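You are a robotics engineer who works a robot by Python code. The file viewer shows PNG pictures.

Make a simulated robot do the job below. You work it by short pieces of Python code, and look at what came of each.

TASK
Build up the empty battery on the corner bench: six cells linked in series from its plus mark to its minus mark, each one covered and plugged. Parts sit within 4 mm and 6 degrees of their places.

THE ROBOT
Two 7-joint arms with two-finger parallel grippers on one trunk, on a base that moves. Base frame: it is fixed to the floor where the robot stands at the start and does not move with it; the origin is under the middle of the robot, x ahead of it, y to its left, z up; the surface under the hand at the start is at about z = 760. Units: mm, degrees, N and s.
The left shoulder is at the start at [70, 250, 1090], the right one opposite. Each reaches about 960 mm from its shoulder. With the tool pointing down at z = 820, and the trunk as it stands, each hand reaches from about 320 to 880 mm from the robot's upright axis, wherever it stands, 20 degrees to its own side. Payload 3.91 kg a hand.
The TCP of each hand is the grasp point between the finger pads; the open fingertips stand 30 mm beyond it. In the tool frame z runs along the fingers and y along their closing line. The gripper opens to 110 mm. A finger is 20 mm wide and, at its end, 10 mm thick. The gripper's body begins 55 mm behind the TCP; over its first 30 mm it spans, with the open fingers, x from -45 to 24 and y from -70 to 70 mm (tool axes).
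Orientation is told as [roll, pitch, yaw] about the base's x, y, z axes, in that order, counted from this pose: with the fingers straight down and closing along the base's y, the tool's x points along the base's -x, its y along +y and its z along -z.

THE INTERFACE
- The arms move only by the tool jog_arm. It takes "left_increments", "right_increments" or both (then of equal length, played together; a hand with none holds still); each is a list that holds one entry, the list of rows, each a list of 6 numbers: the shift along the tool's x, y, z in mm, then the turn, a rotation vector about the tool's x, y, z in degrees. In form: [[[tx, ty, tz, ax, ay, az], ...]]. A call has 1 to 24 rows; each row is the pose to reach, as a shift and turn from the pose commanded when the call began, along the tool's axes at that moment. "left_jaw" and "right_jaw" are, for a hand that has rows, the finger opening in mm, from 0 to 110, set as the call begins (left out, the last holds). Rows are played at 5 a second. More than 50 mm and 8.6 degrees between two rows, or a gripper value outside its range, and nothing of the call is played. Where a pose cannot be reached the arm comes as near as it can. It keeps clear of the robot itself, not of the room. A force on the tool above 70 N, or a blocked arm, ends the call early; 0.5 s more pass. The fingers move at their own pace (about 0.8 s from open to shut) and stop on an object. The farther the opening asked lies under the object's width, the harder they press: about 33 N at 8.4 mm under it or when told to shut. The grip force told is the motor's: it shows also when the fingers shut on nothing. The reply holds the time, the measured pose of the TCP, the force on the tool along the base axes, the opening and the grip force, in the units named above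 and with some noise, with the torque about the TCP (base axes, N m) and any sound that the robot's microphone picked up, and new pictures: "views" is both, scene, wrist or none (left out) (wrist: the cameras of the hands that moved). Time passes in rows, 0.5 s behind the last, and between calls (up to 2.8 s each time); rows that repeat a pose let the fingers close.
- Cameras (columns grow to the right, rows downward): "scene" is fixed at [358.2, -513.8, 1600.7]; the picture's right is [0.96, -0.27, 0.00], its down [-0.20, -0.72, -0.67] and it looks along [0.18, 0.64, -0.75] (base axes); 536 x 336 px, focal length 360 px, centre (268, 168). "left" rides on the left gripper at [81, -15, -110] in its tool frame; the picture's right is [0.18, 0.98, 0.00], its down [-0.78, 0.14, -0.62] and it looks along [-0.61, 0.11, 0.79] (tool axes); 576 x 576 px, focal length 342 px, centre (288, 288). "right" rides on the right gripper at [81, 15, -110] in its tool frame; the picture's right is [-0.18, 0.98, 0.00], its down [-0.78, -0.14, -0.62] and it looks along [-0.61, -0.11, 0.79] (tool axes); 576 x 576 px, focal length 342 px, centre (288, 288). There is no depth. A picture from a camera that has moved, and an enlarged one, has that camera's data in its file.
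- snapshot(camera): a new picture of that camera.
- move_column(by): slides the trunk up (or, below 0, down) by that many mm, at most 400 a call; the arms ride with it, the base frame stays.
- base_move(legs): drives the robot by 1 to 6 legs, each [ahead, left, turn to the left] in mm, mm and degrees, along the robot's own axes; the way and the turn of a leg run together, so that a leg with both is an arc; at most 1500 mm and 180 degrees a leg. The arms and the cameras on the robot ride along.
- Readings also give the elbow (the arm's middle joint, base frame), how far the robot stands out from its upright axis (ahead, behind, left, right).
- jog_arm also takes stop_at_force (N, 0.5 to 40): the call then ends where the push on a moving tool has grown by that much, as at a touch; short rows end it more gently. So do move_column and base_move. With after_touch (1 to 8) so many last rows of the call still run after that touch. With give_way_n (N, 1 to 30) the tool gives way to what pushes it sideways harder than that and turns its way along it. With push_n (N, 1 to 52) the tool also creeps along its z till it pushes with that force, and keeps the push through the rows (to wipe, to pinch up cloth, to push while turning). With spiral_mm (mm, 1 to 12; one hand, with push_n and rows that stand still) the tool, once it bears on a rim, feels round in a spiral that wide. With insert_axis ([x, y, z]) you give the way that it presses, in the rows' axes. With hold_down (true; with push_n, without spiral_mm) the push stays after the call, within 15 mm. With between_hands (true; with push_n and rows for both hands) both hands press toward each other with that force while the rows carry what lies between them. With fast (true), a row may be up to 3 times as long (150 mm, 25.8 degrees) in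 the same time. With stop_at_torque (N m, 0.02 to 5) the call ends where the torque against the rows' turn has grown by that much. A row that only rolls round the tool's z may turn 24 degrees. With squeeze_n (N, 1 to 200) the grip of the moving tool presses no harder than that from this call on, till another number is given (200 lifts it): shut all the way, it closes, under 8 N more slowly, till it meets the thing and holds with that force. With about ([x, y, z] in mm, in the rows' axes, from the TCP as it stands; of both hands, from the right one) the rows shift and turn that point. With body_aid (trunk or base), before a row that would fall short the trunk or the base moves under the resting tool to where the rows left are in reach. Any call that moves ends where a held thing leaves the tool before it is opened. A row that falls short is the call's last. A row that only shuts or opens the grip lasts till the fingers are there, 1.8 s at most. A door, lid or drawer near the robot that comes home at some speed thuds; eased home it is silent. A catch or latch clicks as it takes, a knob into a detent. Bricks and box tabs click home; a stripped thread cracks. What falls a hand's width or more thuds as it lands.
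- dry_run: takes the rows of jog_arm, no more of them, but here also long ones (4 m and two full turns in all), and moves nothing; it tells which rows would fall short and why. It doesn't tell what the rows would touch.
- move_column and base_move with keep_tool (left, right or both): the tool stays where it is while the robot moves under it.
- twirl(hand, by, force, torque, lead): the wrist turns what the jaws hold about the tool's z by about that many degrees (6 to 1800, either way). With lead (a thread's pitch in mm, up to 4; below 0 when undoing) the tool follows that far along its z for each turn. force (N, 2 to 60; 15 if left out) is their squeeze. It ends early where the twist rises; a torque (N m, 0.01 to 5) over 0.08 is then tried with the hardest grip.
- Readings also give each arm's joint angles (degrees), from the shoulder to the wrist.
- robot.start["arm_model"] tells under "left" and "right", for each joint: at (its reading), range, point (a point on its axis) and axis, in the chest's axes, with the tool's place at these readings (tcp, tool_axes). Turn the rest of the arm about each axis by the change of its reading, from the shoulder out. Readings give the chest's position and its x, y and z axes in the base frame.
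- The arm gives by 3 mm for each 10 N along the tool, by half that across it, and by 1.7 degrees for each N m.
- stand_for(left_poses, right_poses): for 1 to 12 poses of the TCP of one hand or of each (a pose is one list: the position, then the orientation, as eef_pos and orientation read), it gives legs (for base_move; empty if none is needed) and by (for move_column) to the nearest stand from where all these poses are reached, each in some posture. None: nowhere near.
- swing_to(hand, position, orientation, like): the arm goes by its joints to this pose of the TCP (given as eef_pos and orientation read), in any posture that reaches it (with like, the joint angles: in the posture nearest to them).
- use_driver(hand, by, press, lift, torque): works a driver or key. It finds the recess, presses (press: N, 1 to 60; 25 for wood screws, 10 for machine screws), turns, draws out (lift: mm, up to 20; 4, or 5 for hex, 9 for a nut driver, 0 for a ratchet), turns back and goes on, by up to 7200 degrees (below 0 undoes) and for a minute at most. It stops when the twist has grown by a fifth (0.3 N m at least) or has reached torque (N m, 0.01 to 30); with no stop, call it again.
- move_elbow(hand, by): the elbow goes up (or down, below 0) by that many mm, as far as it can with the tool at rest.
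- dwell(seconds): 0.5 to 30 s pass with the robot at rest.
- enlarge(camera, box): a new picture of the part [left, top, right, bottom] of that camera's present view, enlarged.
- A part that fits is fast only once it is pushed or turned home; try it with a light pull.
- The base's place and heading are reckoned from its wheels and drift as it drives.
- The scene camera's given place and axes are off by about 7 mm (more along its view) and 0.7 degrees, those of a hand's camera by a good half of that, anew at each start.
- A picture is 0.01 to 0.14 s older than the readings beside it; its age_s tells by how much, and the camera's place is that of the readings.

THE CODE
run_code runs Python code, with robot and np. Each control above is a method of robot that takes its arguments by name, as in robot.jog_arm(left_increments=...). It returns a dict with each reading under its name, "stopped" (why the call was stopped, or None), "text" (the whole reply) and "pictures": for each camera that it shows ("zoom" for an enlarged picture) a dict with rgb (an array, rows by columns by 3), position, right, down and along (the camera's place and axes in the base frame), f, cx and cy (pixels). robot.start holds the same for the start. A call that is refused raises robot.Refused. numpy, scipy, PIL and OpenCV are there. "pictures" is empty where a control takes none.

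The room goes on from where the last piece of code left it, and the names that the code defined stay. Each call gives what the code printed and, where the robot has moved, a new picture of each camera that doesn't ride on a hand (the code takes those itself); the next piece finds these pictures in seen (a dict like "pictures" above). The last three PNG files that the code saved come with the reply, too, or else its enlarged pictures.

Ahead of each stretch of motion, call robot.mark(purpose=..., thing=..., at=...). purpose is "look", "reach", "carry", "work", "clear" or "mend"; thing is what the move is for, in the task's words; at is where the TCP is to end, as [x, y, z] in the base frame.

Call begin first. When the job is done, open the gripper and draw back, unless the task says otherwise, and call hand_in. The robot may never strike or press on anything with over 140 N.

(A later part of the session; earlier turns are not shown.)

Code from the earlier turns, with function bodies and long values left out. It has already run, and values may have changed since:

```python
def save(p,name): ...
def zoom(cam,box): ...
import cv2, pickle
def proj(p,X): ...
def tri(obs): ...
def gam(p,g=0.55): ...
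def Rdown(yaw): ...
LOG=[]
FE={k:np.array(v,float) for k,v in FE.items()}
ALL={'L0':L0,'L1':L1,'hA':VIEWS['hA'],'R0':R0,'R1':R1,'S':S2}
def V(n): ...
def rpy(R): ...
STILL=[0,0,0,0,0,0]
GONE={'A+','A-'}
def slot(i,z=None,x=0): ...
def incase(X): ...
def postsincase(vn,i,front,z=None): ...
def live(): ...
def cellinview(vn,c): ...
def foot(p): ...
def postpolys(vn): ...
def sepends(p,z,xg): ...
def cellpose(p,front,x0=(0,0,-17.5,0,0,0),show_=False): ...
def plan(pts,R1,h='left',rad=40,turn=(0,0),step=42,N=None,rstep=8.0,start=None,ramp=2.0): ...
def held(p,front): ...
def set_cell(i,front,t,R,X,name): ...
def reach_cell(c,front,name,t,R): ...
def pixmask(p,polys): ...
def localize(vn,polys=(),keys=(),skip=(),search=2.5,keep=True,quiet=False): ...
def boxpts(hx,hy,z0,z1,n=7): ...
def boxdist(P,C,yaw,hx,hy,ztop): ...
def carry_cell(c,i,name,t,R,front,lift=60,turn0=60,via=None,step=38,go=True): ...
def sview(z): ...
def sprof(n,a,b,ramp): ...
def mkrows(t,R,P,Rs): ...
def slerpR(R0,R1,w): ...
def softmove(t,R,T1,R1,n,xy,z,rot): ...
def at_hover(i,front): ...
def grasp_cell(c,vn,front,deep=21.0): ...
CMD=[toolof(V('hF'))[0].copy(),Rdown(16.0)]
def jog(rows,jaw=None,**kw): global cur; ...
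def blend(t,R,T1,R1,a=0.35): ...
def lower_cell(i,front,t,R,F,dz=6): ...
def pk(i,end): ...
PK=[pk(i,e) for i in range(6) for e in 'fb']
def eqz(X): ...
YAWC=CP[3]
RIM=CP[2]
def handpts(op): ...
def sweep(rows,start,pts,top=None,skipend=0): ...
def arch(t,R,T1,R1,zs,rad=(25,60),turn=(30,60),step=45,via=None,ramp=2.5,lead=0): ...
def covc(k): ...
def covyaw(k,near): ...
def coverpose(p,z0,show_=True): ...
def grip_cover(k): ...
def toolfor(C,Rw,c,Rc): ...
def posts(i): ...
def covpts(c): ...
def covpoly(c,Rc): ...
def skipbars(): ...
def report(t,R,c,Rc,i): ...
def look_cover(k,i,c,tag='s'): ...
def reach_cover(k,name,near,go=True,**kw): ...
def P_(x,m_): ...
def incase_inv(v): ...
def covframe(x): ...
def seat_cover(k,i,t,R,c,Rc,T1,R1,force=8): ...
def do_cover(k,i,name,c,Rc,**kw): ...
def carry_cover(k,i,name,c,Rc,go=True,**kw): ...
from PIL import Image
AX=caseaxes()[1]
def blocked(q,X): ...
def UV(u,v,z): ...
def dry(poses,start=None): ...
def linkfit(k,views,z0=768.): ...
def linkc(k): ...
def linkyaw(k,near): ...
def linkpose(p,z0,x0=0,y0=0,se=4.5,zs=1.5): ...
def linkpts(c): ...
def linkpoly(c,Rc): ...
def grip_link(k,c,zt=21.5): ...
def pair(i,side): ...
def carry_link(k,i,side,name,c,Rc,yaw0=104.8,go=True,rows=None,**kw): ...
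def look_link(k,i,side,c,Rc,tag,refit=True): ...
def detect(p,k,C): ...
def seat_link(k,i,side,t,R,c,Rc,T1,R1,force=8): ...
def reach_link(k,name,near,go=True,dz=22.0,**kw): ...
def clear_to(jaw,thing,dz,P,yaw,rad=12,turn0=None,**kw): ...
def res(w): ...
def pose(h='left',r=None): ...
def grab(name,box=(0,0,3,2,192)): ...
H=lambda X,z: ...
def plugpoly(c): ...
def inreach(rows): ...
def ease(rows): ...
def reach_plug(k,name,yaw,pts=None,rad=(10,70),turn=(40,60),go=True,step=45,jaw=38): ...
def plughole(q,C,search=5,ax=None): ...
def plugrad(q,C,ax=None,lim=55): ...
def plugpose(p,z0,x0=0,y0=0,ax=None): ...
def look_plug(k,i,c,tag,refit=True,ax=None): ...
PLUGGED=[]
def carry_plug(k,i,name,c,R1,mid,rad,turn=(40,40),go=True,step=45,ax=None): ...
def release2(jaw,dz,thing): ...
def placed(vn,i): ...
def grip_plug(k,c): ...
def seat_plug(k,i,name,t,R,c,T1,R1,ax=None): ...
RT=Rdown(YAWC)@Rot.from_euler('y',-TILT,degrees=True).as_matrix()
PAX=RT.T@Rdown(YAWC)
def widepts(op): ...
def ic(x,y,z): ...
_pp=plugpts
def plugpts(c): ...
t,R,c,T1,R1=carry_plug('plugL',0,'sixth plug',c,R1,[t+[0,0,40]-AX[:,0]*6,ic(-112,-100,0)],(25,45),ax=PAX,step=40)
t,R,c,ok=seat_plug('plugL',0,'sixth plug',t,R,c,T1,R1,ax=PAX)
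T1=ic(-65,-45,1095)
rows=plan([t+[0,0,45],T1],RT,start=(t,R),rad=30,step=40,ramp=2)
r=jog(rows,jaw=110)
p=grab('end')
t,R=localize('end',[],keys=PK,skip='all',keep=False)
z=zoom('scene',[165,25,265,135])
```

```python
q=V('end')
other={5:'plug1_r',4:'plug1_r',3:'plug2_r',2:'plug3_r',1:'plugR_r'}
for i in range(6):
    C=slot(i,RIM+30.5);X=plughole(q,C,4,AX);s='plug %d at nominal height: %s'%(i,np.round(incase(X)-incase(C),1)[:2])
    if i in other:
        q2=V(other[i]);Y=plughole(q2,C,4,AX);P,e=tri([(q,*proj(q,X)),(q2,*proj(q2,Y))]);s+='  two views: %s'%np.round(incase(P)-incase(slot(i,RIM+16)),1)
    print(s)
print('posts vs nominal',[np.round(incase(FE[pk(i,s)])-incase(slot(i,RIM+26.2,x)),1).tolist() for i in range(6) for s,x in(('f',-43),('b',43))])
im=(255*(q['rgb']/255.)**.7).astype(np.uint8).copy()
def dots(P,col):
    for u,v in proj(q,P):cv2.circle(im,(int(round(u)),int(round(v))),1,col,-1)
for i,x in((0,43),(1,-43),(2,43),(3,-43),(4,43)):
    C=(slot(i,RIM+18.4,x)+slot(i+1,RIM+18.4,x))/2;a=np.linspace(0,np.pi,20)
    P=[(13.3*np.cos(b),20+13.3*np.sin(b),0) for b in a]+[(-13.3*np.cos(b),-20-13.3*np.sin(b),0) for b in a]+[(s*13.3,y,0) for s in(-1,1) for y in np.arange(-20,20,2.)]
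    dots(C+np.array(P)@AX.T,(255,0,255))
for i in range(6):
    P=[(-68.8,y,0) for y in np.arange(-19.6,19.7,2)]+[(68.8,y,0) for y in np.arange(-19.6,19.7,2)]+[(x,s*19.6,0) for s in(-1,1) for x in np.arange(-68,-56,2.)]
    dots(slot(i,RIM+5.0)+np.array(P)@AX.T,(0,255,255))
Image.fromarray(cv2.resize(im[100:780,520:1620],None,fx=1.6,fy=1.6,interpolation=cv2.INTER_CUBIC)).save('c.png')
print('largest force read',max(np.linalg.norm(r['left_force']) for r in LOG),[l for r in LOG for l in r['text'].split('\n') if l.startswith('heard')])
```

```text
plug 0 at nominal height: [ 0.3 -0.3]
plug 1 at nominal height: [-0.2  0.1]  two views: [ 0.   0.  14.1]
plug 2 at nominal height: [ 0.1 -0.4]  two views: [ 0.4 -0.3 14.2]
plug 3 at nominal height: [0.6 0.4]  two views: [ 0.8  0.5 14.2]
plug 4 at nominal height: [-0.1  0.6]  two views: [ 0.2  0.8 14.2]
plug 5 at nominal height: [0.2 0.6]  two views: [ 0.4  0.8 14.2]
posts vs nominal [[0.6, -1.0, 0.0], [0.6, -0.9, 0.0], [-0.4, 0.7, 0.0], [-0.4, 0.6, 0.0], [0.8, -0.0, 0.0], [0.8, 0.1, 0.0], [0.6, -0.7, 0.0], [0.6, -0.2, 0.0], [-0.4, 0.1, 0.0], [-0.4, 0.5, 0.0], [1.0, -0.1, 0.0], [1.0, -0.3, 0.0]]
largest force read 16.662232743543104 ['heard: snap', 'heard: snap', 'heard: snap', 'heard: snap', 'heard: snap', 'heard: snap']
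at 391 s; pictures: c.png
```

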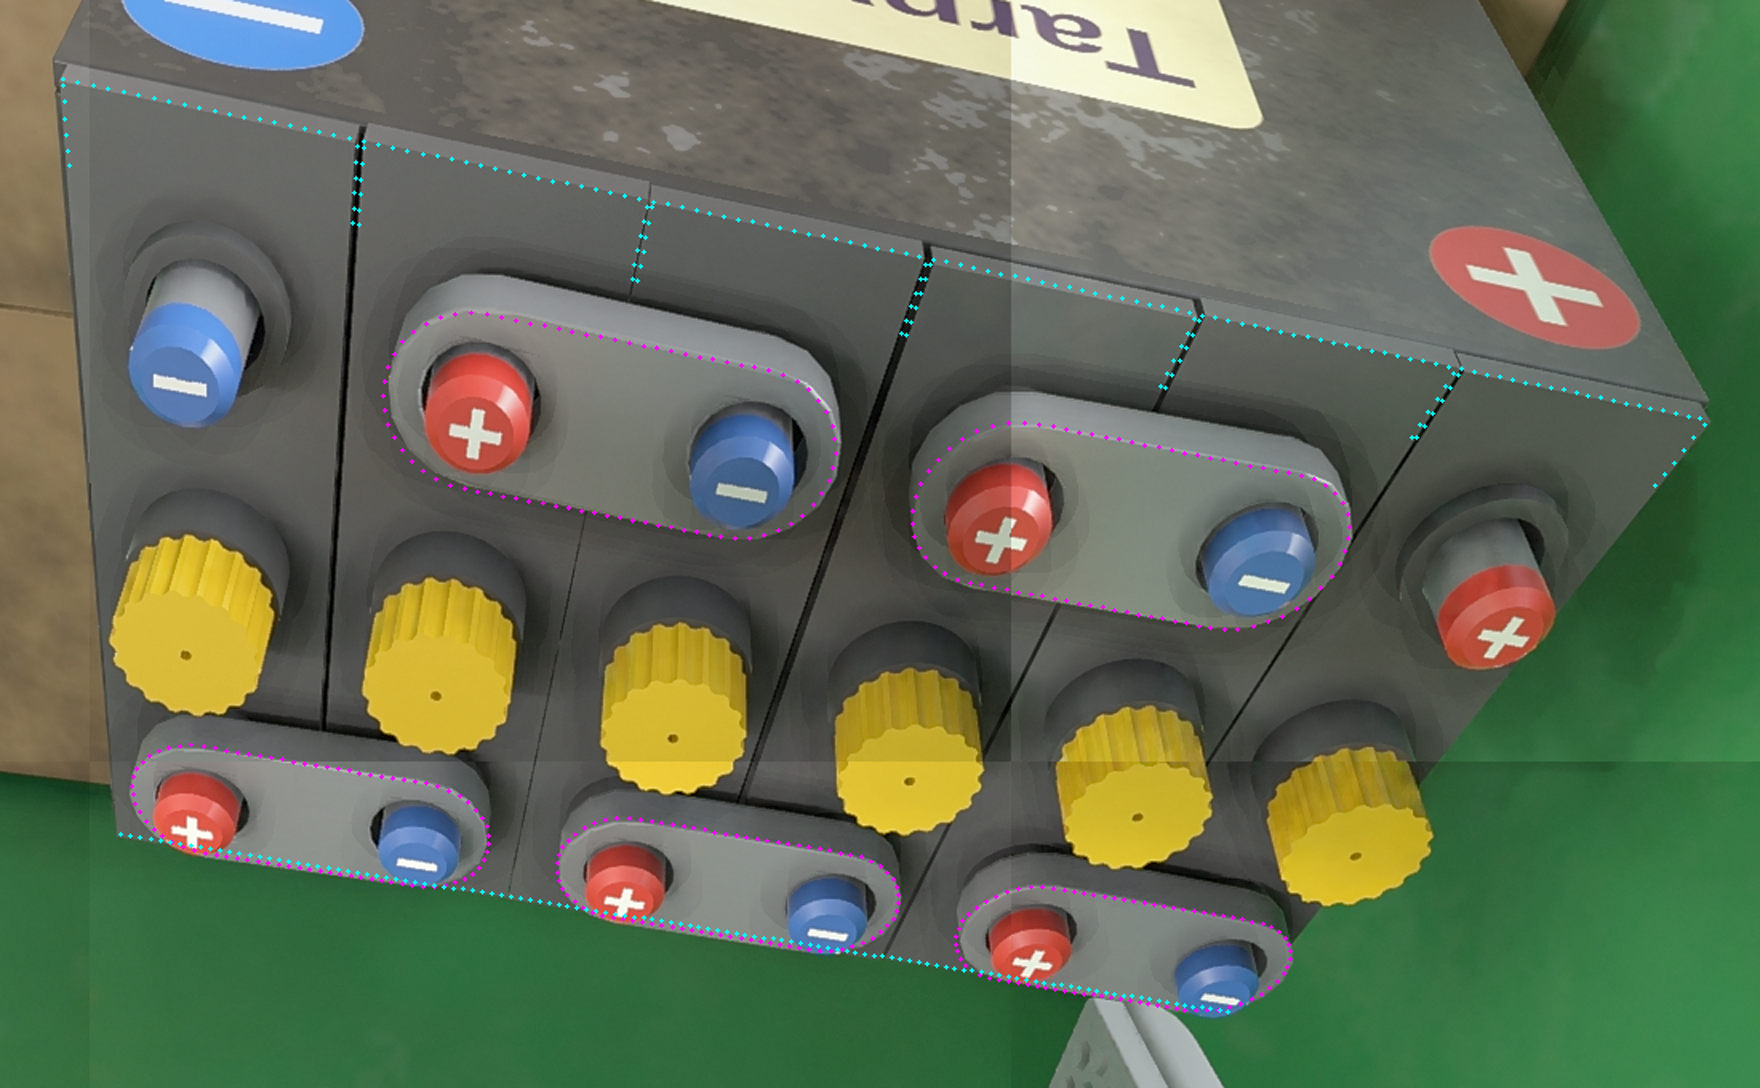

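Request:
hand_in()

```text
Handed in.
```

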